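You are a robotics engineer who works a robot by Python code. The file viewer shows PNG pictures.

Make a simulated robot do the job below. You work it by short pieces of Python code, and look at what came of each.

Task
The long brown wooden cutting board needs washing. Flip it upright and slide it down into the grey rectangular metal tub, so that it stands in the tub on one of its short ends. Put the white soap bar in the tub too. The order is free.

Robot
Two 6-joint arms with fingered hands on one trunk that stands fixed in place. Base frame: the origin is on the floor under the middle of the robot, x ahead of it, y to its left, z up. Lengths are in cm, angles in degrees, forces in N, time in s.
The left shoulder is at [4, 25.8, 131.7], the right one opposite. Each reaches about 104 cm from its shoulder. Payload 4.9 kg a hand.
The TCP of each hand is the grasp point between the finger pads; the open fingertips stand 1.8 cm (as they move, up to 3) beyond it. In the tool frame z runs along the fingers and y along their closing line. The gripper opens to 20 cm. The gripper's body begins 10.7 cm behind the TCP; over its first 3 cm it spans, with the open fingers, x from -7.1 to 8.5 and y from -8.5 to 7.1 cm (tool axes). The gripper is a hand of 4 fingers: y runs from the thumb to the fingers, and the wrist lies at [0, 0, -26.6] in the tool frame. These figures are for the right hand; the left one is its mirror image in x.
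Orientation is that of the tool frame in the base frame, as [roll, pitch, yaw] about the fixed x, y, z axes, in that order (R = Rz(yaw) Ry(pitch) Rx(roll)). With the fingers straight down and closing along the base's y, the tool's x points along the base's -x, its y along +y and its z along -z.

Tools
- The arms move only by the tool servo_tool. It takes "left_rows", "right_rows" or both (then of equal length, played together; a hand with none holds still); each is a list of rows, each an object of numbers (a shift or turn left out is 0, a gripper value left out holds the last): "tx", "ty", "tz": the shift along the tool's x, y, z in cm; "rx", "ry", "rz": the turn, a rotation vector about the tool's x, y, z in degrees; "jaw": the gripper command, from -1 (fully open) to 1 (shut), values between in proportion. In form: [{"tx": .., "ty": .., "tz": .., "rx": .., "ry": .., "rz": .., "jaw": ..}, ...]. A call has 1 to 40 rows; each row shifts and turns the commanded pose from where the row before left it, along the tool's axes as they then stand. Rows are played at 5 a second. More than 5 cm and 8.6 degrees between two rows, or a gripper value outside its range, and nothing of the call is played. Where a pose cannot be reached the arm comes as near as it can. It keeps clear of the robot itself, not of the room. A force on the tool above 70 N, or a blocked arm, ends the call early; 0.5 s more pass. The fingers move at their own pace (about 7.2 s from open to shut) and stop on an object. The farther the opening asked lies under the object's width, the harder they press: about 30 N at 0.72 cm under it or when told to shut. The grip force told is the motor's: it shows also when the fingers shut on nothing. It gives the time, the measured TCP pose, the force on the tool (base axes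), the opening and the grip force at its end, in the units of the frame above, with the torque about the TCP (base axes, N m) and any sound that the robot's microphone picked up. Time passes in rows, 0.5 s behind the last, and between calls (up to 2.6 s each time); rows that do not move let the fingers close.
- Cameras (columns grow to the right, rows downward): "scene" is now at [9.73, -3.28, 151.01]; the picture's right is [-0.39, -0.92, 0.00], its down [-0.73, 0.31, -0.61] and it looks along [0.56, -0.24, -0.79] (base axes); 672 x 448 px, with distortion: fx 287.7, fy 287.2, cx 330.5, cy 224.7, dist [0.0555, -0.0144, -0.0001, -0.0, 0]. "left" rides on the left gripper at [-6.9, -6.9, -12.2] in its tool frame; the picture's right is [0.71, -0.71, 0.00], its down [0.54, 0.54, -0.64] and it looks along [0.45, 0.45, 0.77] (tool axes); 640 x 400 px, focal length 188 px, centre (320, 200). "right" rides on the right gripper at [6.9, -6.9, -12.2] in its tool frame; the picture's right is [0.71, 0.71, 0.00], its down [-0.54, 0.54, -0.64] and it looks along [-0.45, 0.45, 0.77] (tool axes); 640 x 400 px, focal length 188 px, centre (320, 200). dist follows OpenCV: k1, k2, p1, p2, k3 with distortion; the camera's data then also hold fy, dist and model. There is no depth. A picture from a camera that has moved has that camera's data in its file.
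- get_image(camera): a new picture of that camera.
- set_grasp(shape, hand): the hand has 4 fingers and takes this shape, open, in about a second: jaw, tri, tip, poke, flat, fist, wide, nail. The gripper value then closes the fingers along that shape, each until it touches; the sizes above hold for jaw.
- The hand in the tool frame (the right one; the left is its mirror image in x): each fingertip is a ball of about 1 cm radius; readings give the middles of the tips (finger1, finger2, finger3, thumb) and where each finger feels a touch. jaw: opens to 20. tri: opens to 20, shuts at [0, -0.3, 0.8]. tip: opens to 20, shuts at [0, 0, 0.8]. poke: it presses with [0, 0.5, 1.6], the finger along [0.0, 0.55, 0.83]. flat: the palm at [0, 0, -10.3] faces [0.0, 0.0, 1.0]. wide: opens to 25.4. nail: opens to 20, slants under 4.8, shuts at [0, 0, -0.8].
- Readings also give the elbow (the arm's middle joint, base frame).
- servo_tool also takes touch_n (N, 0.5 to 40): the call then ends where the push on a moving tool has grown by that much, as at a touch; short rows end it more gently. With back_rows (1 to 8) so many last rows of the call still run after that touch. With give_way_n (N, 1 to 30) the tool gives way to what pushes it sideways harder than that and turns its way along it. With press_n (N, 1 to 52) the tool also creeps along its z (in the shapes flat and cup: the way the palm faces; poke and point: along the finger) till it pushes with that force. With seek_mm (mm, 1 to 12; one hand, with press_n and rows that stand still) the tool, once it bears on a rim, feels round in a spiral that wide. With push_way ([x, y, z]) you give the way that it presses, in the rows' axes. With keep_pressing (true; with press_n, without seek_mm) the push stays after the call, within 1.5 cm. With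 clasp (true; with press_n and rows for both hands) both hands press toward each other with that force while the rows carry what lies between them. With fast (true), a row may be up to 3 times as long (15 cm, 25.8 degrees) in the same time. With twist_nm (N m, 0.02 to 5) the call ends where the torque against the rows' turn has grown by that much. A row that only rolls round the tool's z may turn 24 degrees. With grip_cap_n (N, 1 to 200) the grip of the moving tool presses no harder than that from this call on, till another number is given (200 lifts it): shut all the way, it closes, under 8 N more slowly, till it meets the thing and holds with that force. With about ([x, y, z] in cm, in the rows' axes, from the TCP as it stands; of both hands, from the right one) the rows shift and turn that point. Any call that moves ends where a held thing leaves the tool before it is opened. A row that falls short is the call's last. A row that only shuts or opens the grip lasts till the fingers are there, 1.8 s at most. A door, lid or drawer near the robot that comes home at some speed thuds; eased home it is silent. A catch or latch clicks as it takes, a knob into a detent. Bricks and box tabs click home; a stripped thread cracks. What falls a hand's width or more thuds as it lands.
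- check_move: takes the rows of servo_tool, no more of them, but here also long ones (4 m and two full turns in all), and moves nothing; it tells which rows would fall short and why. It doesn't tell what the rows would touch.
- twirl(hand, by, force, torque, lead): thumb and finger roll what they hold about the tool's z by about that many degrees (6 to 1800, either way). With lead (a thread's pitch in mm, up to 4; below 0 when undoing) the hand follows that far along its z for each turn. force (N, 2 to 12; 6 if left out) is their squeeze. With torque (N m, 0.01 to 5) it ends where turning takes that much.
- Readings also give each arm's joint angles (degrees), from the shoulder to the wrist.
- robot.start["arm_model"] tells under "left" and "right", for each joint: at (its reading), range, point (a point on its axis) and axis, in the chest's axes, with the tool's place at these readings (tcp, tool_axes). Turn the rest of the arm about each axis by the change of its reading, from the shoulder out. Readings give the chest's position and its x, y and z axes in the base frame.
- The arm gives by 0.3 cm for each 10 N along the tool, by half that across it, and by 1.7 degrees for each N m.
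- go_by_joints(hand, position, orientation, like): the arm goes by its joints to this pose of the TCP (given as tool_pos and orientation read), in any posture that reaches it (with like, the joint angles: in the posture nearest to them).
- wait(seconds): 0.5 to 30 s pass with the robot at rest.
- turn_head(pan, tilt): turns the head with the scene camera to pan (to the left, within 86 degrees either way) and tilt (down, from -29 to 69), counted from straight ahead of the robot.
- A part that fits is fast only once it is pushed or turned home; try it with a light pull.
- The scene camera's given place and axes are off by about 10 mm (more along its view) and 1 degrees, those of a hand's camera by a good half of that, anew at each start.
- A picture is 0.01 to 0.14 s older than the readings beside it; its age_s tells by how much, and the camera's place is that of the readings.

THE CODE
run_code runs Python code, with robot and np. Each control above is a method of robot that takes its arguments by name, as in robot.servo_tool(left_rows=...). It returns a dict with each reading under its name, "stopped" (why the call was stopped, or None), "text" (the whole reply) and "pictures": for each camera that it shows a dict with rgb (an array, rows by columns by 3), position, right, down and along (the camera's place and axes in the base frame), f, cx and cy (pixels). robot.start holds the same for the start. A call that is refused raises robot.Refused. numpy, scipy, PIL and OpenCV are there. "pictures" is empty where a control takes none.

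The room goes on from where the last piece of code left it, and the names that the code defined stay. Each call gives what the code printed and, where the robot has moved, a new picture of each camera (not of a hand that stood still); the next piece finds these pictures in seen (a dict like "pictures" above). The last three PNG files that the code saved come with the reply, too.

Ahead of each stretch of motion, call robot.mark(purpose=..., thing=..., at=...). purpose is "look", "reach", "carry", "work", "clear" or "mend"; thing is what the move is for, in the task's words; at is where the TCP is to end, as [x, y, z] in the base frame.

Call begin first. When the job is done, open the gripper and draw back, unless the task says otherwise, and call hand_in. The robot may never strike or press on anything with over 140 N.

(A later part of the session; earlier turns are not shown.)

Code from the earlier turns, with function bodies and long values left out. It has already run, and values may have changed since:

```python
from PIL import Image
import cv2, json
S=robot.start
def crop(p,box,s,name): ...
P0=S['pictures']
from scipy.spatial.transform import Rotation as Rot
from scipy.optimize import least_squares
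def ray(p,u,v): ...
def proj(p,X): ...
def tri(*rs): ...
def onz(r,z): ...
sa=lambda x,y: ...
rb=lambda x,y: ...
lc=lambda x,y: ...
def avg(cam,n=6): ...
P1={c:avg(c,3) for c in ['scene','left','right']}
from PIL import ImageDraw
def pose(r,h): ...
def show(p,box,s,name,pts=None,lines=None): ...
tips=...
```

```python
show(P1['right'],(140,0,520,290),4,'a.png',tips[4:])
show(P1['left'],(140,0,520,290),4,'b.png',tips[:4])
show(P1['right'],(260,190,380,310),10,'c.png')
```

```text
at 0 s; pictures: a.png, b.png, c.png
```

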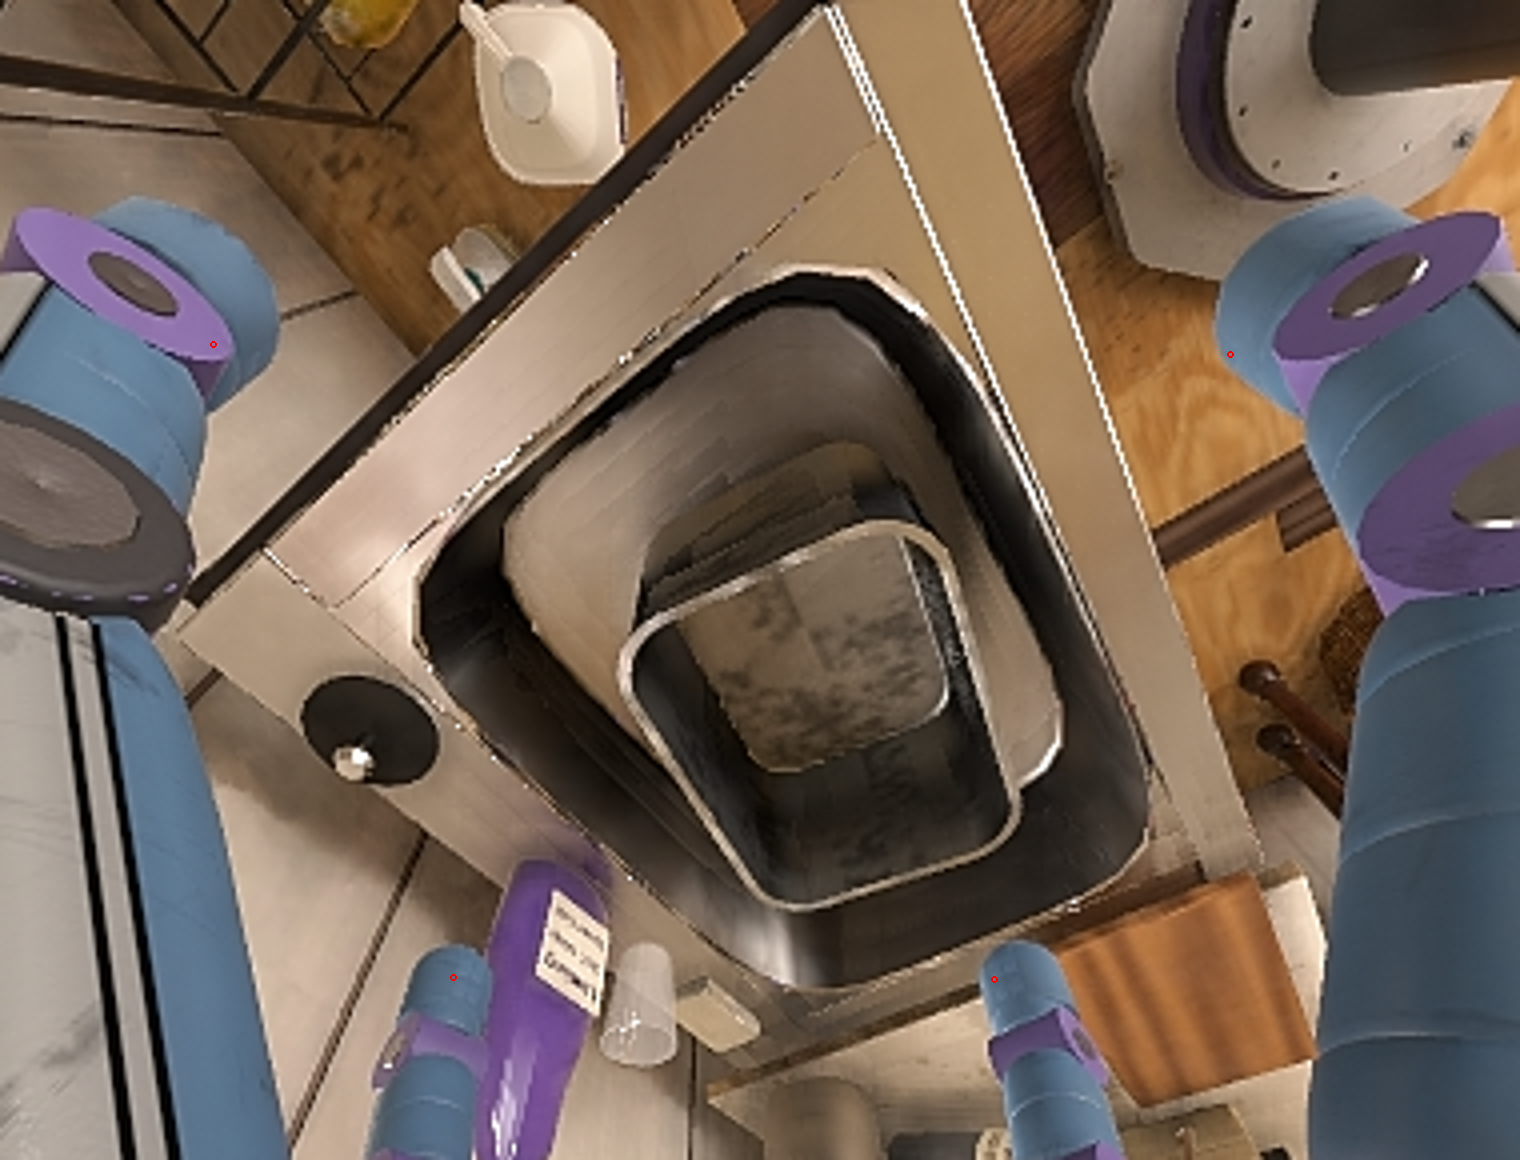

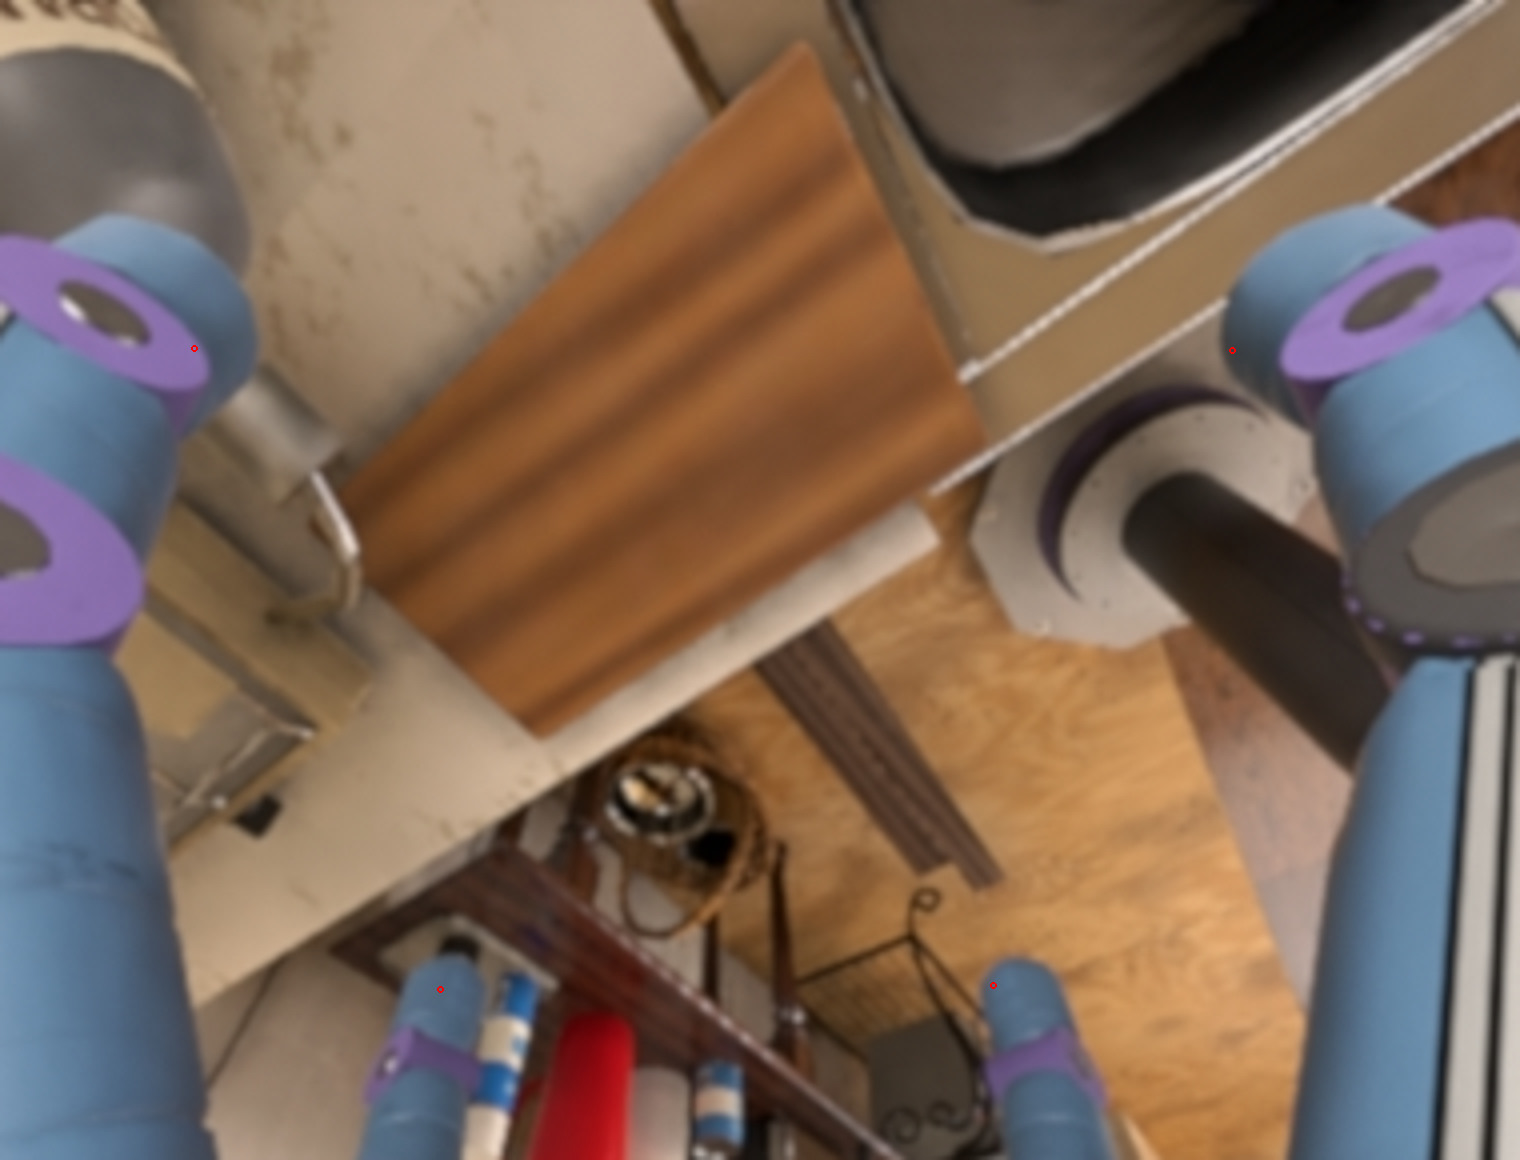

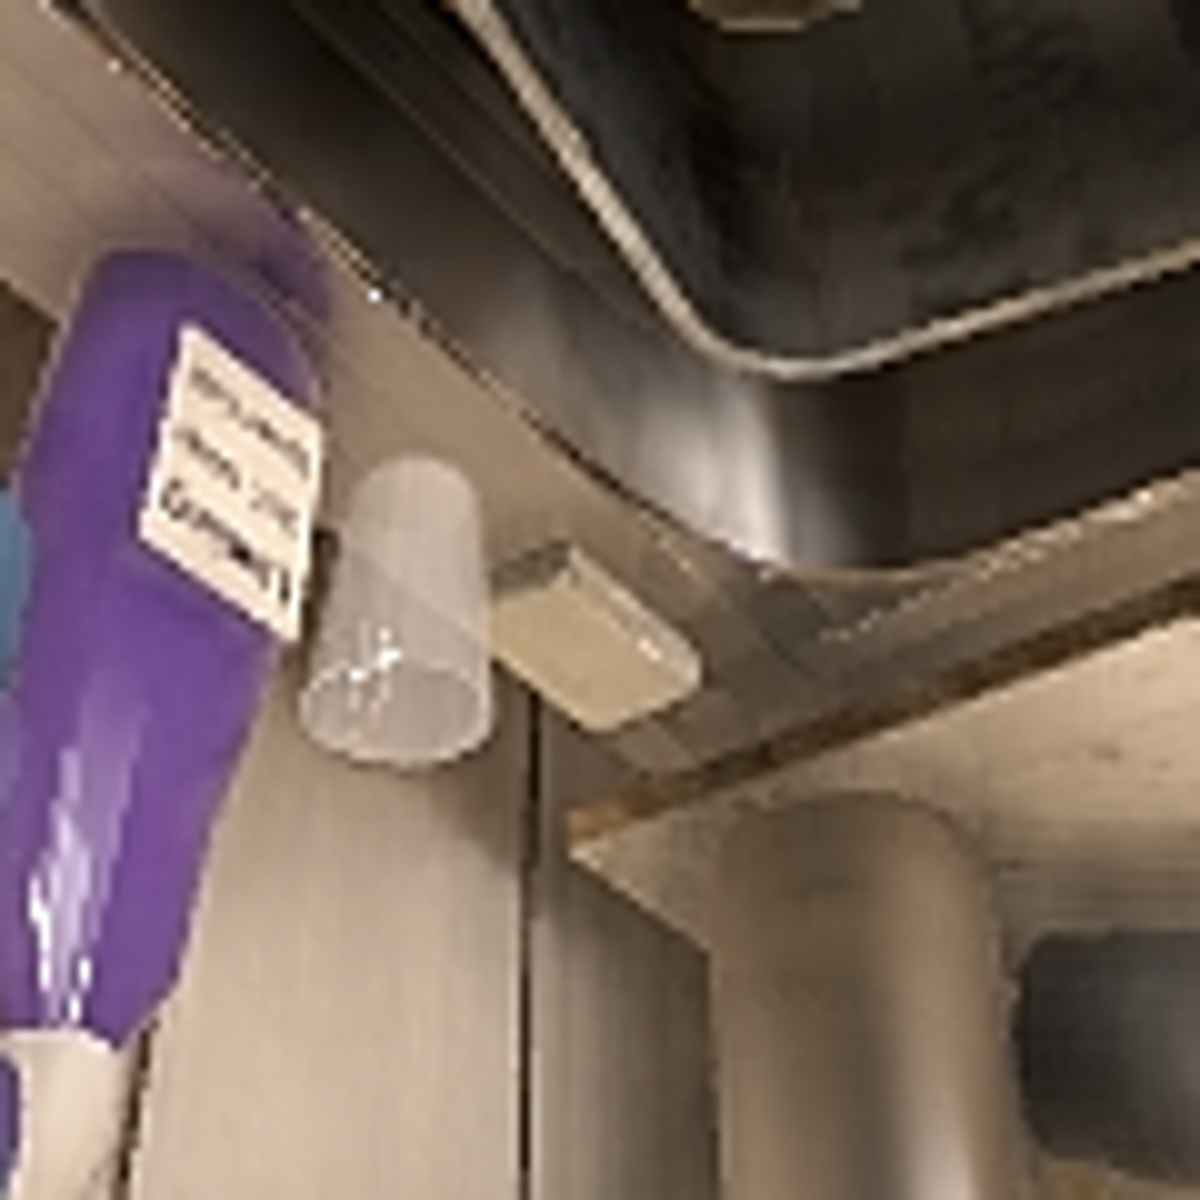

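```python
def corr(p,c):
    q=dict(p);R=np.stack([p['right'],p['down'],p['along']],1)
    q['position']=np.array(p['position'])+R@c[:3]
    R2=R@Rot.from_rotvec(np.radians(c[3:])).as_matrix()
    q['right'],q['down'],q['along']=R2.T;return q
PIC={'s':('scene',P1['scene']),'r':('right',P1['right']),'l':('left',P1['left'])}
def px(k,x0,y0,s): return lambda x,y,w=1.:(k,x0+x/s-.5,y0+y/s-.5,w)
s4=px('s',130,90,4);s12=px('s',230,150,12);s10=px('s',280,50,10);s6=px('s',270,120,6);sR=px('s',420,0,6);sL=px('s',130,0,6)
r12=px('r',380,195,12);r4=px('r',140,0,4);r10=px('r',260,190,10);l4=px('l',140,0,4)
OBS={
'bFR':[s12(662,305),l4(803,44)],
'bNR':[s12(478,818),l4(987,441),r12(890,305)],
'bNL':[s4(143,450),l4(540,738),r12(1078,830)],
'bFL':[s4(248,297),r12(545,985)],
'cNR':[s12(275,955),l4(938,540),r12(1035,288)],
'cFR':[s10(203,622),r10(568,853)],
'plug':[s6(1003,82),r4(352,763)],
'lab1':[s10(962,617),r10(298,645)],'lab2':[s10(1155,630),r10(137,535)],'lab3':[s10(1112,838),r10(187,322)],'lab4':[s10(930,820),r10(323,425)],
'k1':[s6(52,578),l4(962,380)],
'k2':[s6(1198,724),r4(880,135)],
'k3':[s6(1192,208),r4(265,548)],
'k4':[s6(1182,115),r4(178,632)],
'k5':[s6(1298,740),r4(828,5)],
'soapFL':[s10(365,730,.7),r10(600,735,.7)],'soapNL':[s10(343,802,.7),r10(697,683,.7)],'soapNR':[s10(585,828,.7),r10(570,572,.7)],
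'cup':[s10(737,620),r10(397,712)],
'neck':[s10(1122,222,.5),r10(60,1050,.5)],
}
KNOWN=[(tips[5],sR(110,700)),(tips[6],sR(338,536)),(tips[4],sR(557,900)),(tips[7],sR(760,692)),(tips[0],sL(593,500)),(tips[2],sL(450,842)),(tips[3],sL(840,657)),
(tips[6],r4(452,985,.4)),(tips[5],r4(1018,980,.4)),(tips[1],l4(445,992,.4)),(tips[2],l4(1022,995,.4))]
PLANES=[['bFR','bNR','bNL','bFL'],['cNR','cFR'],['k1','k2','k3','k4','k5'],['soapFL','soapNL','soapNR']]
CN=['scene','right','left']
def BA(verbose=True):
    global C,X
    names=list(OBS)
    x0=np.concatenate([np.zeros(18)]+[tri(*[ray(PIC[k][1],u,v) for k,u,v,w in OBS[n]])[0] for n in names])
    def res(x):
        c={n:x[6*i:6*i+6] for i,n in enumerate(CN)};Q={k:corr(p,c[n]) for k,(n,p) in PIC.items()}
        X={n:x[18+3*i:21+3*i] for i,n in enumerate(names)};r=[]
        for n in names:
            for k,u,v,w in OBS[n]: r+=list((proj(Q[k],X[n])[0]-[u,v])*w/.6)
        for Pt,(k,u,v,w) in KNOWN: r+=list((proj(Q[k],Pt)[0]-[u,v])*w/.8)
        for g in PLANES:
            z=np.array([X[n][2] for n in g]);r+=list((z-z.mean())/.1)
        r+=list(c['scene']/[1,1,1.5,1,1,1])+list(c['right']/.5)+list(c['left']/.5)
        return np.array(r)
    o=least_squares(res,x0,loss='soft_l1');x=o.x
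    C={n:x[6*i:6*i+6] for i,n in enumerate(CN)};X={n:x[18+3*i:21+3*i] for i,n in enumerate(names)}
    if verbose: print(C);print('res',np.round(o.fun,1))
BA()
for n in X:print(n,X[n])
for a,b in [('bFR','bNR'),('bFL','bNL'),('bNL','bNR'),('bFL','bFR'),('cFR','cNR'),('k1','k2'),('k4','k5')]:
    d=X[a]-X[b];print(a,b,np.linalg.norm(d),np.degrees(np.arctan2(d[1],d[0])))
```

```text
{'scene': array([-0.43,  0.14,  1.68, -0.21, -0.05, -0.75]), 'right': array([-0.31,  0.04,  0.78, -0.06,  0.13,  0.29]), 'left': array([-0.29,  0.05,  0.79, -0.26, -0.43,  0.06])}
res [ 0.4  0.4 -0.2  0.   0.5 -1.3  0.1  1.3 -0.4 -0.2  0.3  1.3 -0.4  0.
 -0.1  0.3  0.2 -0.   0.3  0.4  0.3 -0.2 -0.1  0.1  0.3  0.  -0.3 -0.2
 -0.1 -0.6  0.   0.  -0.   0.  -0.1 -0.3  0.1 -0.3 -0.  -0.2  0.  -0.1
 -0.2 -0.6  0.1 -0.5  0.1  0.3 -0.1  0.3 -4.9  0.2  0.4 -0.5 -1.  -0.2
 -0.1 -0.4  1.2  0.7  0.1  0.8 -0.4  0.2 -0.2 -0.1  0.6 -0.   0.2  0.2
 -0.1 -0.3  0.1 -0.4  0.3  0.2  0.2  0.6 -0.2  0.5 -0.3  0.1  0.   0.2
 -0.   0.1 -0.  -0.2  0.  -0.1  1.8 -0.   0.1  0.2 -0.7 -0.4 -0.   0.5
 -1.  -0.5  0.3 -0.2 -0.8  0.2  0.3 -0.2 -0.4  0.3  0.3 -0.1 -0.2 -1.
  0.2 -0.3  0.3 -0.2 -0.1  0.1  0.   0.1 -0.1  0.1 -0.1  0.  -0.1  0.1
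 -0.4  0.1  1.1 -0.2 -0.  -0.7 -0.6  0.1  1.6 -0.1  0.3  0.6 -0.6  0.1
  1.6 -0.5 -0.9  0.1]
bFR [ 76.37 -15.68  88.88]
bNR [62.21 -7.1  88.83]
bNL [77.65 17.98 88.89]
bFL [91.85  9.58 88.85]
cNR [61.17 -1.9  87.29]
cFR [109.9  -31.66  87.31]
plug [ 75.71 -69.65  89.89]
lab1 [ 84.73 -49.83  97.62]
lab2 [ 81.55 -55.09  97.7 ]
lab3 [ 81.56 -55.05  90.12]
lab4 [ 84.98 -49.95  89.78]
k1 [64.06 -8.8  86.36]
k2 [ 36.93 -53.92  86.37]
k3 [ 65.38 -76.52  86.35]
k4 [ 72.77 -81.18  86.37]
k5 [ 34.53 -57.58  86.34]
soapFL [ 99.6  -34.5   88.32]
soapNL [ 95.53 -32.28  88.31]
soapNR [ 90.83 -39.46  88.33]
cup [ 91.08 -45.02  94.94]
neck [ 85.46 -53.79 108.77]
bFR bNR 16.55317067543024 -31.24203576760459
bFL bNL 16.494608635015638 -30.615417338839222
bNL bNR 29.45085877274773 58.38140436571397
bFL bFR 29.63088213319421 58.49881074361441
cFR cNR 57.104366264389654 -31.410386138281407
k1 k2 52.64656814388859 58.984067868255075
k4 k5 44.932383310418075 -31.684303184766552
at 0 s; pictures: none, as the robot has not moved
```

```python
RW=Rot.from_euler('z',-31.3,degrees=True).as_matrix()
W=lambda p:np.asarray(p,float)@RW.T   # room -> base
Wi=lambda p:np.asarray(p,float)@RW    # base -> room
for n in X:print(n,Wi(X[n]))
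print('shoulders',Wi([4,25.8,131.7]),Wi([4,-25.8,131.7]),'tcp',Wi(S['left_tool_pos']),Wi(S['right_tool_pos']))
cp=lambda k:corr(PIC[k][1],C[PIC[k][0]])
def top(p,z,a0,a1,b0,b1,s=12,grid=5):
    A,B=np.meshgrid(np.arange(a1,a0,-1/s),np.arange(b1,b0,-1/s),indexing='ij')
    uv=proj(p,W(np.stack([A.ravel(),B.ravel(),np.full(A.size,z)],1))).reshape(*A.shape,2).astype(np.float32)
    im=Image.fromarray(cv2.remap(np.asarray(p['rgb'],np.uint8),uv[...,0],uv[...,1],cv2.INTER_CUBIC));d=ImageDraw.Draw(im,'RGBA')
    for a in range(int(np.ceil(a0/grid)*grid),int(a1),grid): d.line([0,(a1-a)*s,im.width,(a1-a)*s],fill=(0,255,0,70));d.text((2,(a1-a)*s),str(a),fill=(255,255,0))
    for b in range(int(np.ceil(b0/grid)*grid),int(b1),grid): d.line([(b1-b)*s,0,(b1-b)*s,im.height],fill=(0,255,0,70));d.text(((b1-b)*s+2,2),str(b),fill=(255,255,0))
    return im
def side(ims,name):
    o=Image.new('RGB',(sum(i.width for i in ims),max(i.height for i in ims)));x=0
    for i in ims:o.paste(i,(x,0));x+=i.width
    o.save(name)
side([top(cp('s'),88,55,95,-22,22,16),top(cp('r'),88,55,95,-22,22,16)],'a.png')
side([top(cp('s'),87.3,45,115,10,75,10),top(cp('l'),87.3,45,115,10,75,10)],'b.png')
```

```text
bFR [73.4  26.27 88.88]
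bNR [56.85 26.26 88.83]
bNL [57.01 55.71 88.89]
bFL [73.5  55.9  88.85]
cNR [53.25 30.16 87.29]
cFR [110.35  30.05  87.31]
plug [100.88 -20.18  89.89]
lab1 [98.28  1.44 97.62]
lab2 [98.3  -4.71 97.7 ]
lab3 [98.29 -4.66 90.12]
lab4 [98.56  1.47 89.78]
k1 [59.3  25.76 86.36]
k2 [ 59.57 -26.88  86.37]
k3 [ 95.62 -31.42  86.35]
k4 [104.35 -31.56  86.37]
k5 [ 59.42 -31.26  86.34]
soapFL [103.02  22.26  88.32]
soapNL [98.4  22.05 88.31]
soapNR [98.11 13.47 88.33]
cup [101.22   8.85  94.94]
neck [100.97  -1.56 108.77]
shoulders [ -9.99  24.12 131.7 ] [ 16.82 -19.97 131.7 ] tcp [ 64.54  35.67 115.54] [ 70.76 -22.07 115.78]
at 0 s; pictures: a.png, b.png
```

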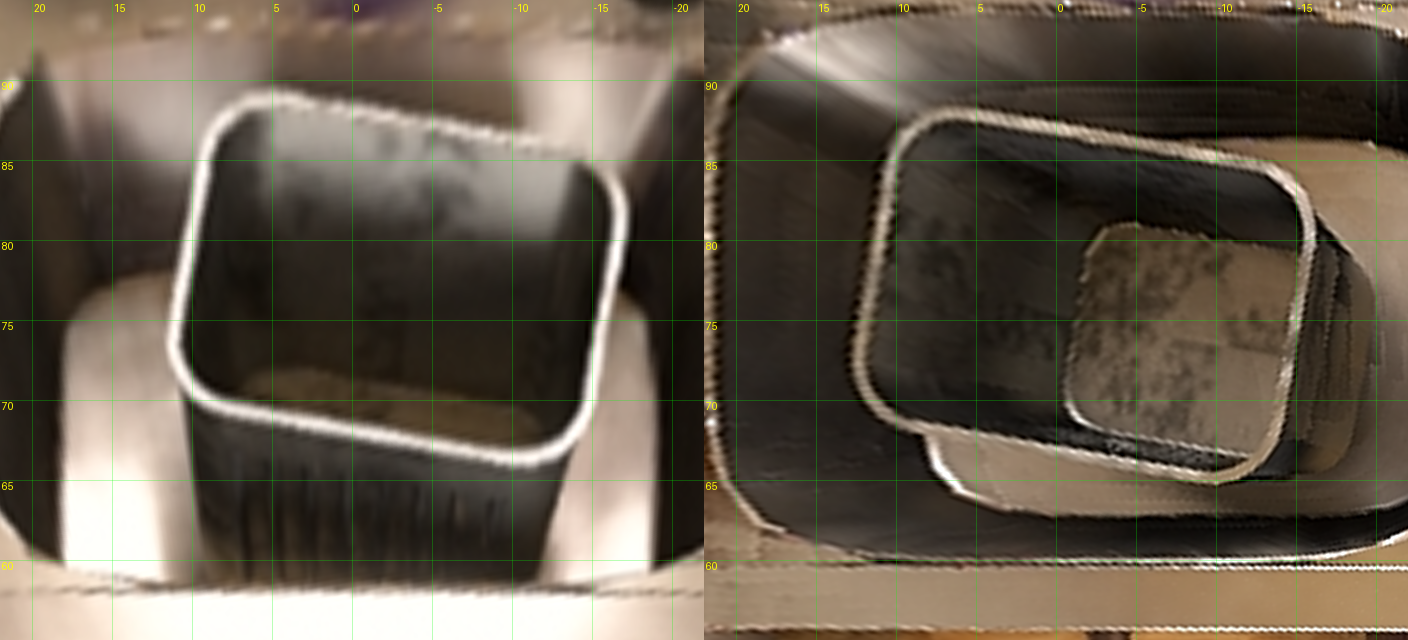

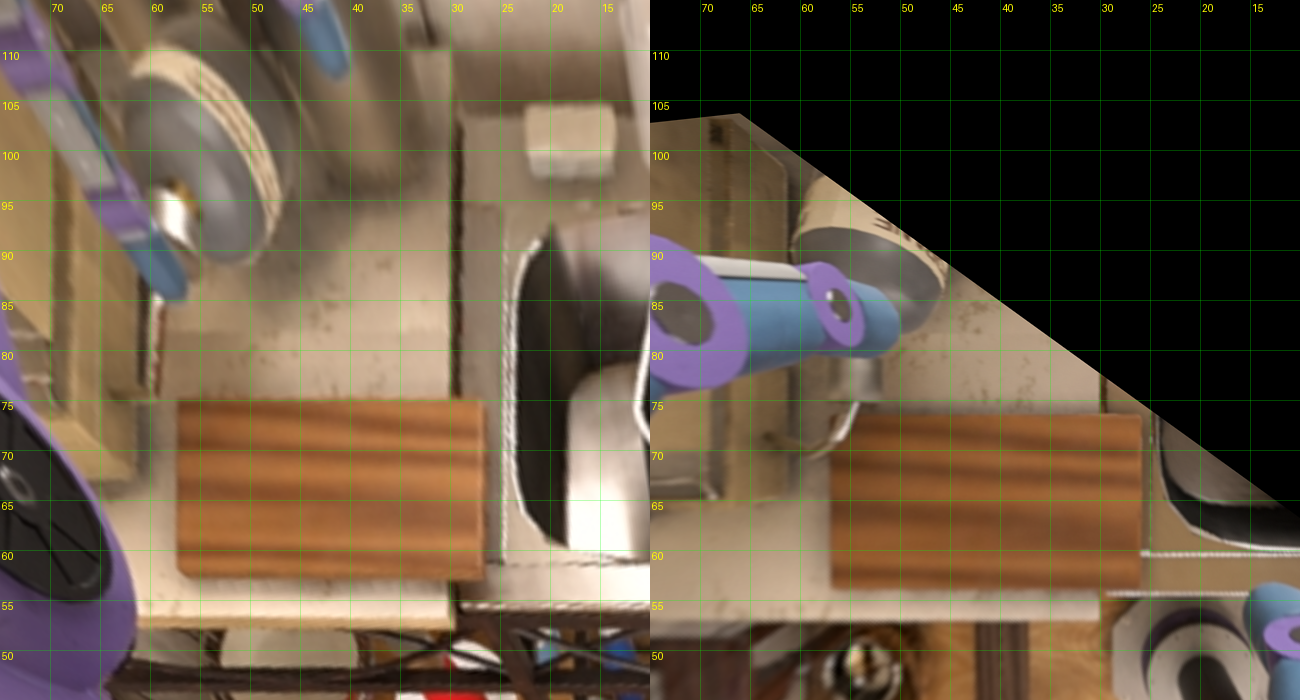

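```python
def sdf(p,c,ang,ha,hb,r):
    q=(p[:,:2]-c)@Rot.from_euler('z',ang,degrees=True).as_matrix()[:2,:2];q=np.abs(q)-[ha-r,hb-r]
    return np.linalg.norm(np.maximum(q,0),axis=1)+np.minimum(q.max(1),0)-r
def ry(o): return ray(cp(o[0]),o[1],o[2])
rim=[s6(*q) for q in [(388,385),(400,422),(430,440),(600,487),(760,528),(830,540),(890,523),(915,480),(930,400),(945,335),(925,292),(860,268),(700,233),(540,199),(480,208),(450,245),(420,305)]]+[r4(*q) for q in [(626,675),(640,635),(700,600),(800,552),(880,527),(930,540),(955,590),(985,690),(1015,800),(1000,843),(900,880),(800,907),(765,892),(700,800),(650,725)]]
def fit(obs,x0):
    rs=[ry(o) for o in obs]
    f=lambda x:sdf(Wi(np.array([onz(r,x[6]) for r in rs])),x[:2],*x[2:6])
    o=least_squares(f,x0);return o.x,o.fun
TUB,e=fit(rim,[77,-2,-10,10,13,4,89]);print(TUB,e)
flo=[s6(*q) for q in [(480,422),(520,418),(600,430),(700,455),(790,478),(830,495),(850,520)]]+[r4(*q) for q in [(680,625),(715,690),(750,755),(775,772),(810,768),(870,745),(930,718),(943,695),(935,640),(915,580)]]
rs=[ry(o) for o in flo]
f=lambda x:sdf(Wi(np.array([onz(r,x[3]) for r in rs])),TUB[:2],TUB[2],*x[:3])
o=least_squares(f,[9,12,3,72]);print(o.x,o.fun);FLO=o.x
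show(P1['scene'],(130,70,290,230),7,'a.png')
show(P1['left'],(60,0,300,240),5,'b.png')
show(P1['scene'],(230,0,530,160),5,'c.png')
```

```text
[76.05 -2.68 -9.97  9.57 12.85  4.14 89.39] [-0.09  0.07 -0.03  0.15  0.21 -0.   -0.16 -0.06 -0.14 -0.05  0.21  0.08
  0.12  0.09  0.08 -0.04  0.03 -0.02  0.03  0.1   0.21 -0.07 -0.   -0.06
 -0.04 -0.2   0.09 -0.01  0.01 -0.32 -0.12 -0.07]
[ 8.8  11.94  4.28 74.09] [-0.04 -0.37  0.08  0.03 -0.06  0.07  0.05  0.07  0.2   0.38  0.47  0.03
 -0.05 -0.13 -0.38 -0.17 -0.18]
at 0 s; pictures: a.png, b.png, c.png
```

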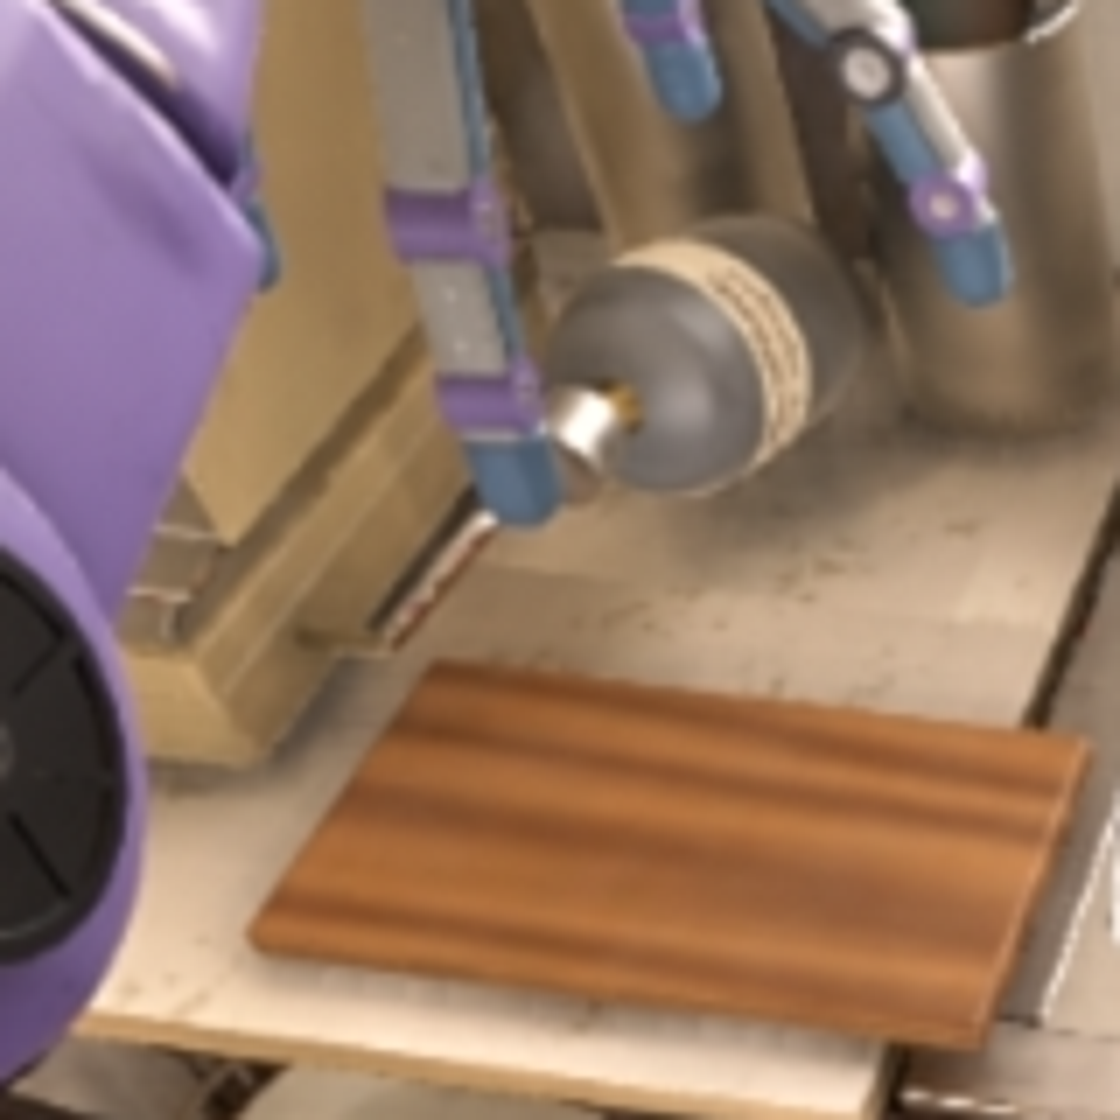

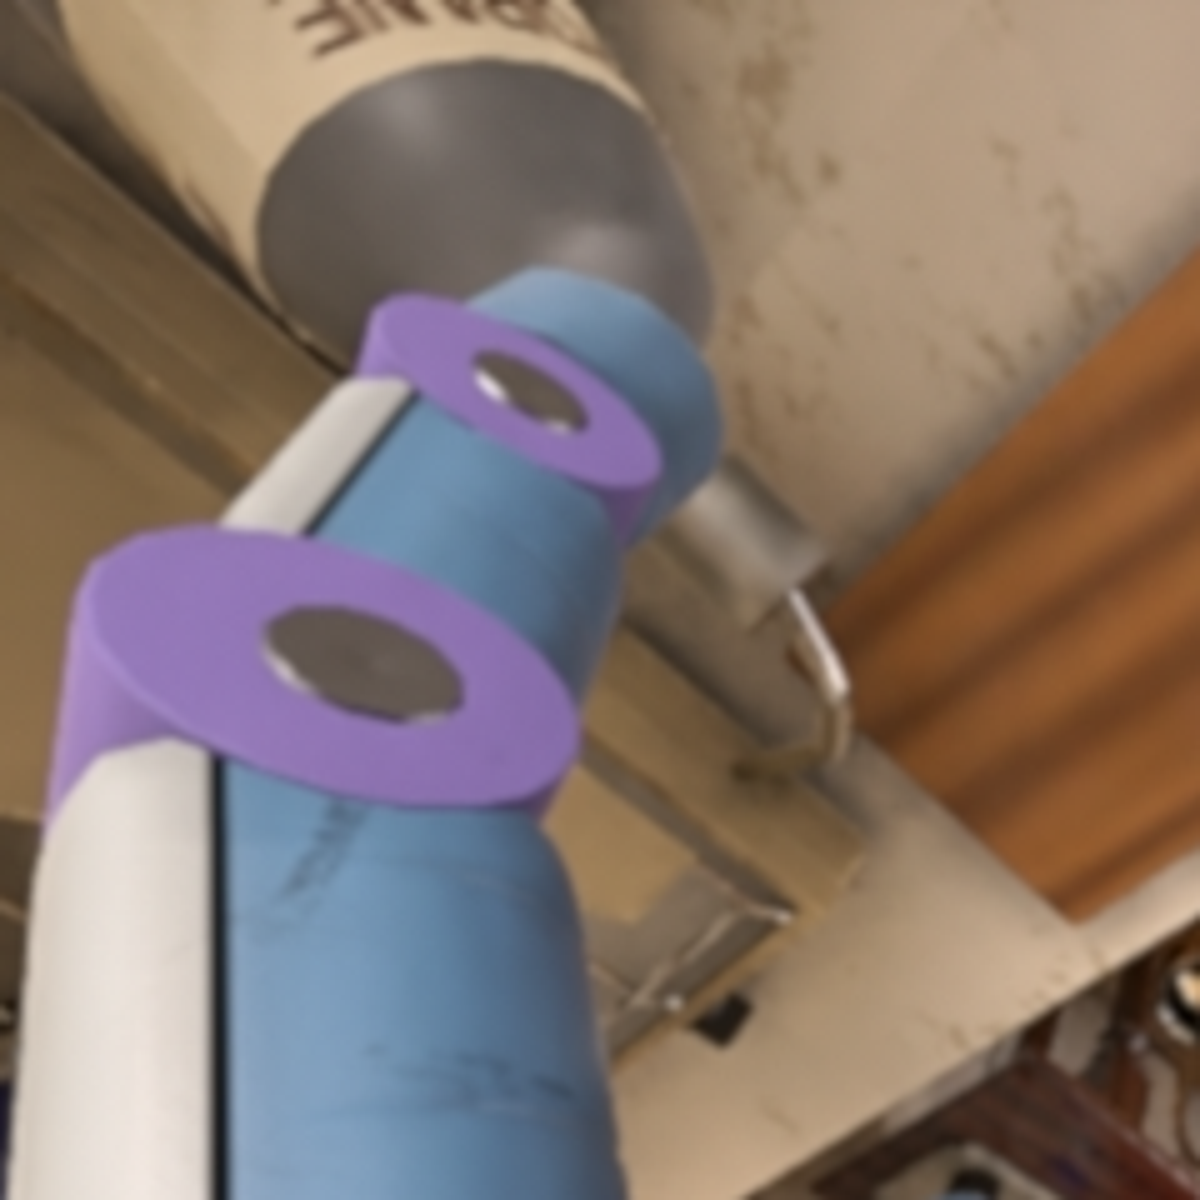

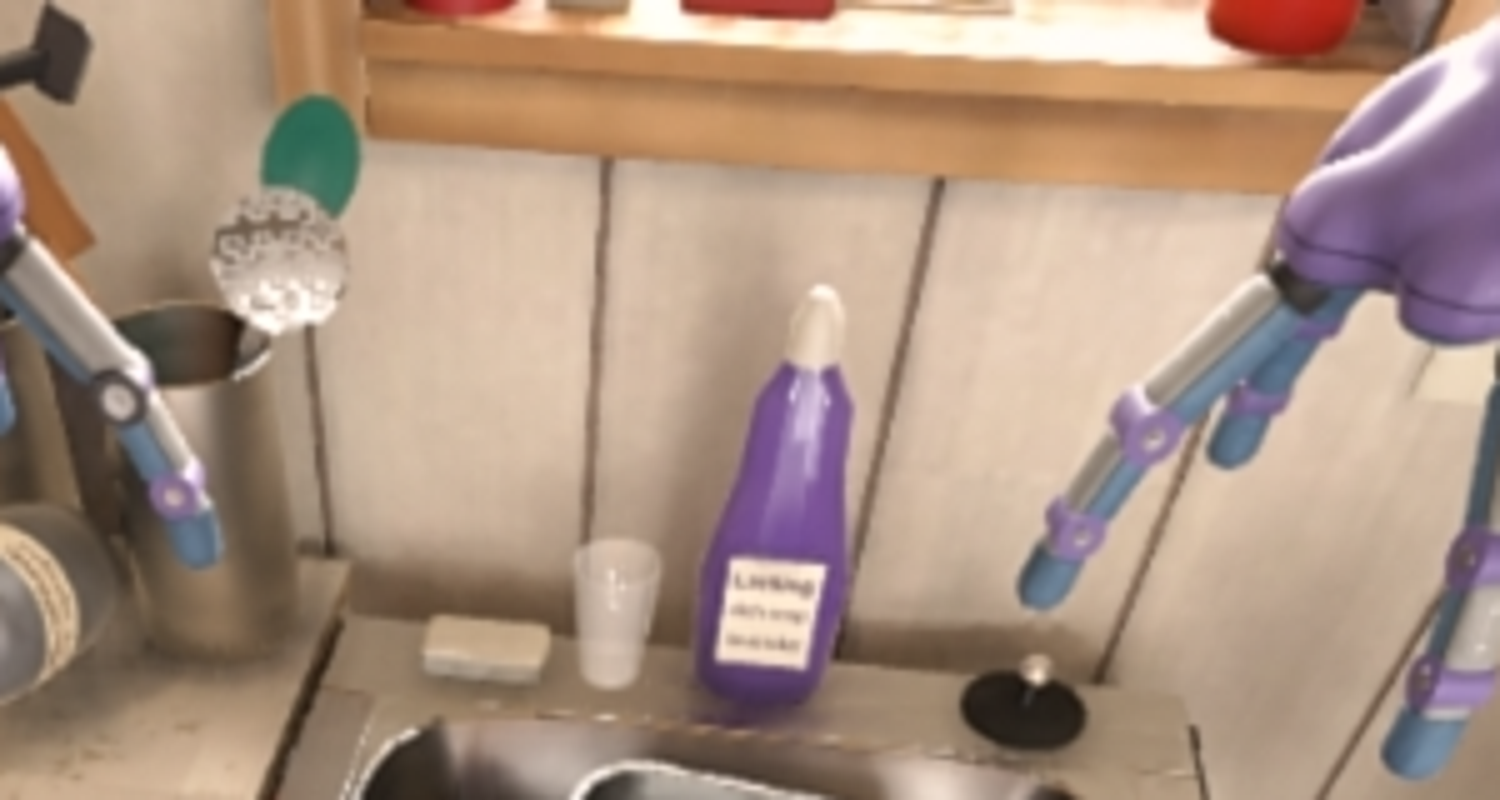

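```python
AM=S['arm_model'];CH=np.array([0,0,131.7])
def fk(h,q,allp=False):
    m=AM[h];R=np.eye(3);t=np.zeros(3);ps=[]
    for i in range(7):
        p=np.array(m['point'][i]);ax=np.array(m['axis'][i]);ps.append(R@p+t+CH)
        if np.linalg.norm(ax)<.5: continue
        Ri=Rot.from_rotvec(ax/np.linalg.norm(ax)*np.radians(q[i]-m['at'][i])).as_matrix()
        t=R@(p-Ri@p)+t;R=R@Ri
    T=R@np.array(m['tcp'])+t+CH;Rt=R@np.array(m['tool_axes']).T
    return (T,Rt,ps) if allp else (T,Rt)
def ik(h,T,R,q0):
    idx=[0,1,3,4,5,6];rg=np.array(AM[h]['range'])[idx]
    def f(x):
        q=np.zeros(7);q[idx]=x;t,r=fk(h,q)
        return np.r_[t-T,Rot.from_matrix(r@R.T).as_rotvec()*30]
    o=least_squares(f,np.clip(np.array(q0,float)[idx],rg[:,0]+.01,rg[:,1]-.01),bounds=(rg[:,0],rg[:,1]));q=np.zeros(7);q[idx]=o.x
    return q,np.linalg.norm(o.fun)
for e in [2,5,10,15,20,25,30,40]:
    q=list(AM['right']['at']);q[3]=e;ps=fk('right',q,True)[2];print(e,np.linalg.norm(ps[5]-ps[1]))
def hand(az,pitch,roll):
    # room frame; z along az/pitch(down); roll 0: tool x up
    a,p=np.radians([az,pitch]);z=np.array([np.cos(p)*np.cos(a),np.cos(p)*np.sin(a),-np.sin(p)]);x=np.array([np.sin(p)*np.cos(a),np.sin(p)*np.sin(a),np.cos(p)])
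    return RW@np.stack([x,np.cross(z,x),z],1)@Rot.from_euler('z',roll,degrees=True).as_matrix()
def rows_of(poses,jaw=None):
    out=[]
    for (p0,R0),(p1,R1) in zip(poses[:-1],poses[1:]):
        t=R0.T@(p1-p0);r=np.degrees(Rot.from_matrix(R0.T@R1).as_rotvec())
        d=dict(zip(['tx','ty','tz','rx','ry','rz'],[float(v) for v in np.r_[t,r]]))
        if jaw is not None:d['jaw']=float(jaw)
        out.append(d)
    return out
from scipy.interpolate import CubicSpline,PchipInterpolator
from scipy.spatial.transform import Slerp,RotationSpline
def path(wps,vmax=3.5,wmax=7.,n=None,off=np.zeros(3)):
    Pp=np.array([p+R@off for p,R in wps]);Rs=Rot.from_matrix([R for p,R in wps])
    seg=[max(np.linalg.norm(Pp[i+1]-Pp[i])/vmax,np.degrees((Rs[i].inv()*Rs[i+1]).magnitude())/wmax,1e-3) for i in range(len(wps)-1)]
    t=np.r_[0,np.cumsum(seg)];cs=PchipInterpolator(t,Pp);rs=RotationSpline(t,Rs) if len(wps)>2 else Slerp(t,Rs)
    N=n or max(2,int(np.ceil(t[-1]))+2)
    while True:
        v=np.minimum(1,np.minimum(np.arange(N)+.7,np.arange(N)[::-1]+.7)/3);s=np.clip(np.r_[0,np.cumsum(v)]/v.sum()*t[-1],0,t[-1])
        ps=[(cs(u)-rs(u).as_matrix()@off,rs(u).as_matrix()) for u in s];rw=rows_of(ps)
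        if n or (max(np.linalg.norm([r['tx'],r['ty'],r['tz']]) for r in rw)<4.9 and max(np.linalg.norm([r['rx'],r['ry'],r['rz']]) for r in rw)<8.5):return ps
        N+=1
cur=S
print(Wi(hand(0,30,45)@np.array([6.9,-6.9,0])))
offS=np.array([-3.8,3.8,.8])
for az in [0,4,8,12]:
  for pt in [26,30,35]:
    R=hand(az,pt,45);T=W([100.2,17.8,87.5])-R@offS
    ps=path([pose(cur,'right'),(T-R[:,2]*10+[0,0,3],R),(T,R)]);q=cur['right_joint angles']
    for p in ps:q,e=ik('right',*p,q)
    print(az,pt,q,round(e,2),np.linalg.norm(T-26.6*R[:,2]-[4,-25.8,131.7]).round(1),len(ps))
R=hand(8,30,45);T=W([100.2,17.8,87.5])-R@offS
ps=path([pose(cur,'right'),(T-R[:,2]*10+[0,0,3],R),(T,R)])
print(robot.check_move(right_rows=rows_of(ps))['text'])
```

```text
2 77.20699502174011
5 77.31661096811095
10 77.38164909589811
15 77.2995350502688
20 77.07042561335062
25 76.6947582394681
30 76.17325025067704
40 74.69697264022511
[ 4.88 -0.    8.45]
0 26 [ -51.38  147.      0.     87.92 -164.     13.36   99.19] 28.58 76.9 28
0 30 [ -52.    147.      0.     86.96 -164.     11.24  100.82] 28.13 77.3 28
0 35 [ -52.79  147.      0.     85.68 -164.      8.42  103.01] 27.72 78.1 28
4 26 [ -51.04  147.      0.     87.74 -164.     11.73   97.58] 28.25 76.2 28
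4 30 [ -51.65  147.      0.     86.81 -164.      9.69   99.07] 27.81 76.7 28
4 35 [ -52.44  147.      0.     85.57 -164.      6.99  101.08] 27.42 77.5 28
8 26 [ -50.69  147.      0.     87.58 -164.     10.09   95.96] 27.98 75.6 29
8 30 [ -51.31  147.      0.     86.67 -164.      8.13   97.32] 27.55 76.1 29
8 35 [ -52.09  147.      0.     85.48 -164.      5.57   99.13] 27.18 77.0 29
12 26 [ -50.34  147.      0.     87.45 -164.      8.47   94.32] 27.78 75.1 29
12 30 [ -50.95  147.      0.     86.57 -164.      6.59   95.54] 27.36 75.7 29
12 35 [ -51.73  147.      0.     85.41 -164.      4.14   97.18] 27.0 76.6 29
right hand would fall short: row 5, 6, 7, 8, 9, 10, 11, 12, 13, 14, 15, 16, 17, 19, 22, 24, 25, 26, 28 (row 5: joint 2 at its end (1 is at the shoulder); short by 1.4 cm and 4.0 degrees; another posture of the arm reaches the last pose)
right fingertips at the last pose, as now bent (base frame): [[97.8, -46.6, 98.8], [90.7, -43.5, 85.4], [96.8, -29.4, 85.4], [103.9, -32.3, 98.8]]
at 0 s; pictures: scene
```

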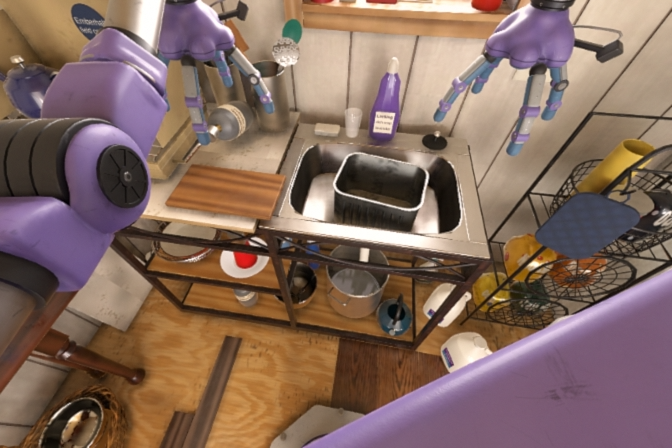

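```python
rng=np.random.default_rng(0)
def allik(h,T,R,n=24):
    rg=np.array(AM[h]['range']);sol=[]
    for i in range(n):
        q,e=ik(h,T,R,rng.uniform(rg[:,0],rg[:,1]))
        if e<.1 and not any(np.abs(q-s).max()<3 for s in sol):sol.append(q)
    return sol
tipo=np.array([0,0,.8])
keys={'soap':([100.2,17.8,87.5],hand(8,30,45),offS),
'presoap':([91,16.5,98],hand(8,30,45),offS),
'above tub':([72,-2,98],hand(-10,78,45),offS),
'in tub':([72,-2,76.5],hand(-10,78,45),offS),
'board45':([65.2,29.4,88.2],hand(90,45,0),tipo),
'board up':([65.2,29.4,119],hand(90,90,0),tipo),
'board over tub':([80,-3,119],hand(170,90,0),tipo),
'board over tub45':([80,-3,119],hand(170,135,0),tipo),
'board in tub':([84,-3,100],hand(170,90,0),tipo),
'board in tub45':([84,-3,100],hand(170,125,0),tipo),
}
for k,(p,R,o) in keys.items():
    T=W(p)-R@o;print(k)
    for q in allik('right',T,R,16):
        ps=fk('right',q,True)[2];print('   ',q.round(0),'elbow',Wi(ps[3]).round(0),'wrist',Wi(ps[5]).round(0))
```

```text
soap
    [ 54.   2.   0.  30. 135.  37. -11.] elbow [ 45.  -4. 113.] wrist [ 79.  15. 106.]
    [  54.    2.    0.   30.  -26.  -37. -172.] elbow [ 45.  -4. 113.] wrist [ 79.  15. 106.]
presoap
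    [ 37.  -1.   0.  76. 136.  68. -38.] elbow [ 38.  -6. 104.] wrist [ 70.  14. 116.]
above tub
    [ 34.  20.   0.  93. 119. 162. -80.] elbow [ 43. -19. 104.] wrist [ 72.  -2. 126.]
    [  34.   20.    0.   93.   84. -162. -115.] elbow [ 43. -19. 104.] wrist [ 72.  -2. 126.]
in tub
    [ 22.  16.   0.  79. 151. 112. -44.] elbow [ 36. -20. 100.] wrist [ 72.  -2. 104.]
    [  22.   16.    0.   79.   44. -112. -151.] elbow [ 36. -20. 100.] wrist [ 72.  -2. 104.]
board45
    [ 24.  -1.   0.  84.  67. -98.  65.] elbow [ 32. -10.  99.] wrist [ 65.  10. 108.]
board up
board over tub
board over tub45
    [  39.   12.    0.  111.   43. -148.   -5.] elbow [ 43. -13. 106.] wrist [ 61.   0. 138.]
    [ 39.  12.   0. 111. 103. 147.  55.] elbow [ 43. -13. 106.] wrist [ 61.   0. 138.]
board in tub
    [ 52.  20.   0.  62. 127. 156.  54.] elbow [ 49. -16. 113.] wrist [ 84.  -3. 127.]
    [  52.   20.    0.   62.   81. -156.    8.] elbow [ 49. -16. 113.] wrist [ 84.  -3. 127.]
board in tub45
    [ 29.  16.   0.  97. 132. 121.  83.] elbow [ 39. -18. 102.] wrist [ 69.  -0. 122.]
    [  29.   16.    0.   97.   35. -121.  -14.] elbow [ 39. -18. 102.] wrist [ 69.  -0. 122.]
at 0 s; pictures: none, as the robot has not moved
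```

```python
q0=np.array(S['right_joint angles'])
TP=np.array([[11,0,.8],[0,11,.8],[-11,0,.8],[0,-11,.8],[8.5,-8.5,-12]])
def sweep(q0,q1,h='right',n=9):
    for s in np.linspace(0,1,n):
        q=q0+(q1-q0)*s;T,R,ps=fk(h,q,True);tp=Wi(T+TP@R.T)
        print('   ',round(s,2),'tcp',Wi(T).round(0),'z',Wi(R[:,2]).round(1),'wr',Wi(ps[5]).round(0),'el',Wi(ps[3]).round(0),'tips max a',tp[:,0].max().round(0),'min z',tp[:,2].min().round(0))
for roll in [45,135,-45]:
    R=hand(8,35,roll);T=W([80,5,110])
    for q in allik('right',T,R,14):
        print(roll,q.round(0));sweep(q0,q,n=7)
```

```text
45 [ 22.   7.   0. 114. 135. 103. -58.]
    0.0 tcp [ 71. -22. 116.] z [-0.  0. -1.] wr [ 71. -22. 142.] el [ 39. -45. 149.] tips max a 82.0 min z 115.0
    0.17 tcp [ 58.  -6. 121.] z [-0.4  0.7 -0.6] wr [ 70. -25. 135.] el [ 39. -49. 138.] tips max a 67.0 min z 111.0
    0.33 tcp [ 55.  -4. 139.] z [-0.6  0.7  0.4] wr [ 69. -24. 129.] el [ 39. -50. 126.] tips max a 63.0 min z 124.0
    0.5 tcp [ 61. -17. 150.] z [-0.2  0.1  1. ] wr [ 68. -19. 124.] el [ 39. -46. 115.] tips max a 72.0 min z 135.0
    0.67 tcp [ 74. -29. 141.] z [ 0.3 -0.6  0.7] wr [ 65. -13. 122.] el [ 38. -38. 106.] tips max a 84.0 min z 135.0
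    0.83 tcp [ 83. -21. 121.] z [ 0.8 -0.6 -0. ] wr [ 62.  -5. 122.] el [ 36. -27. 101.] tips max a 90.0 min z 112.0
    1.0 tcp [ 80.   5. 110.] z [ 0.8  0.1 -0.6] wr [ 58.   2. 125.] el [ 34. -15.  99.] tips max a 86.0 min z 103.0
135 [ 22.   7.   0. 114. 135. 103.  32.]
    0.0 tcp [ 71. -22. 116.] z [-0.  0. -1.] wr [ 71. -22. 142.] el [ 39. -45. 149.] tips max a 82.0 min z 115.0
    0.17 tcp [ 58.  -6. 121.] z [-0.4  0.7 -0.6] wr [ 70. -25. 135.] el [ 39. -49. 138.] tips max a 68.0 min z 112.0
    0.33 tcp [ 55.  -4. 139.] z [-0.6  0.7  0.4] wr [ 69. -24. 129.] el [ 39. -50. 126.] tips max a 62.0 min z 128.0
    0.5 tcp [ 61. -17. 150.] z [-0.2  0.1  1. ] wr [ 68. -19. 124.] el [ 39. -46. 115.] tips max a 69.0 min z 135.0
    0.67 tcp [ 74. -29. 141.] z [ 0.3 -0.6  0.7] wr [ 65. -13. 122.] el [ 38. -38. 106.] tips max a 82.0 min z 134.0
    0.83 tcp [ 83. -21. 121.] z [ 0.8 -0.6 -0. ] wr [ 62.  -5. 122.] el [ 36. -27. 101.] tips max a 90.0 min z 110.0
    1.0 tcp [ 80.   5. 110.] z [ 0.8  0.1 -0.6] wr [ 58.   2. 125.] el [ 34. -15.  99.] tips max a 86.0 min z 103.0
135 [  22.    7.    0.  114.   19. -103.  -84.]
    0.0 tcp [ 71. -22. 116.] z [-0.  0. -1.] wr [ 71. -22. 142.] el [ 39. -45. 149.] tips max a 82.0 min z 115.0
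    0.17 tcp [ 75.  -8. 115.] z [ 0.2  0.6 -0.8] wr [ 70. -25. 135.] el [ 39. -49. 138.] tips max a 83.0 min z 108.0
    0.33 tcp [ 81.  -0. 124.] z [ 0.4  0.9 -0.2] wr [ 69. -24. 129.] el [ 39. -50. 126.] tips max a 91.0 min z 113.0
    0.5 tcp [ 87.  -2. 131.] z [0.7 0.7 0.3] wr [ 68. -19. 124.] el [ 39. -46. 115.] tips max a 94.0 min z 121.0
    0.67 tcp [ 90.  -7. 128.] z [0.9 0.2 0.2] wr [ 65. -13. 122.] el [ 38. -38. 106.] tips max a 94.0 min z 118.0
    0.83 tcp [ 89.  -5. 118.] z [ 1.   0.  -0.1] wr [ 62.  -5. 122.] el [ 36. -27. 101.] tips max a 91.0 min z 108.0
    1.0 tcp [ 80.   5. 110.] z [ 0.8  0.1 -0.6] wr [ 58.   2. 125.] el [ 34. -15.  99.] tips max a 86.0 min z 103.0
-45 [  22.    7.    0.  114.   19. -103.   96.]
    0.0 tcp [ 71. -22. 116.] z [-0.  0. -1.] wr [ 71. -22. 142.] el [ 39. -45. 149.] tips max a 82.0 min z 115.0
    0.17 tcp [ 75.  -8. 115.] z [ 0.2  0.6 -0.8] wr [ 70. -25. 135.] el [ 39. -49. 138.] tips max a 86.0 min z 109.0
    0.33 tcp [ 81.  -0. 124.] z [ 0.4  0.9 -0.2] wr [ 69. -24. 129.] el [ 39. -50. 126.] tips max a 90.0 min z 114.0
    0.5 tcp [ 87.  -2. 131.] z [0.7 0.7 0.3] wr [ 68. -19. 124.] el [ 39. -46. 115.] tips max a 94.0 min z 119.0
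    0.67 tcp [ 90.  -7. 128.] z [0.9 0.2 0.2] wr [ 65. -13. 122.] el [ 38. -38. 106.] tips max a 94.0 min z 118.0
    0.83 tcp [ 89.  -5. 118.] z [ 1.   0.  -0.1] wr [ 62.  -5. 122.] el [ 36. -27. 101.] tips max a 91.0 min z 109.0
    1.0 tcp [ 80.   5. 110.] z [ 0.8  0.1 -0.6] wr [ 58.   2. 125.] el [ 34. -15.  99.] tips max a 86.0 min z 103.0
at 0 s; pictures: none, as the robot has not moved
```

```python
robot.mark(purpose='look',thing='white soap bar',at=[float(v) for v in S['right_tool_pos']])
cur=robot.turn_head(pan=-23,tilt=35)
PIC['s2']=('scene',avg('scene',3))
show(cp('s2'),(200,0,520,280),4,'a.png',[X[n] for n in X])
print('skimmer',Wi(tri(ray(cp('s'),286,52),ray(cp('r'),340,342))[0]))
print('wall seam', [Wi(onz(ray(cp('s'),296,110),z)) for z in [87.3]])
```

```text
skimmer [101.12  30.08 111.77]
wall seam [array([111.21,  31.67,  87.3 ])]
at 1 s; pictures: scene, a.png
```

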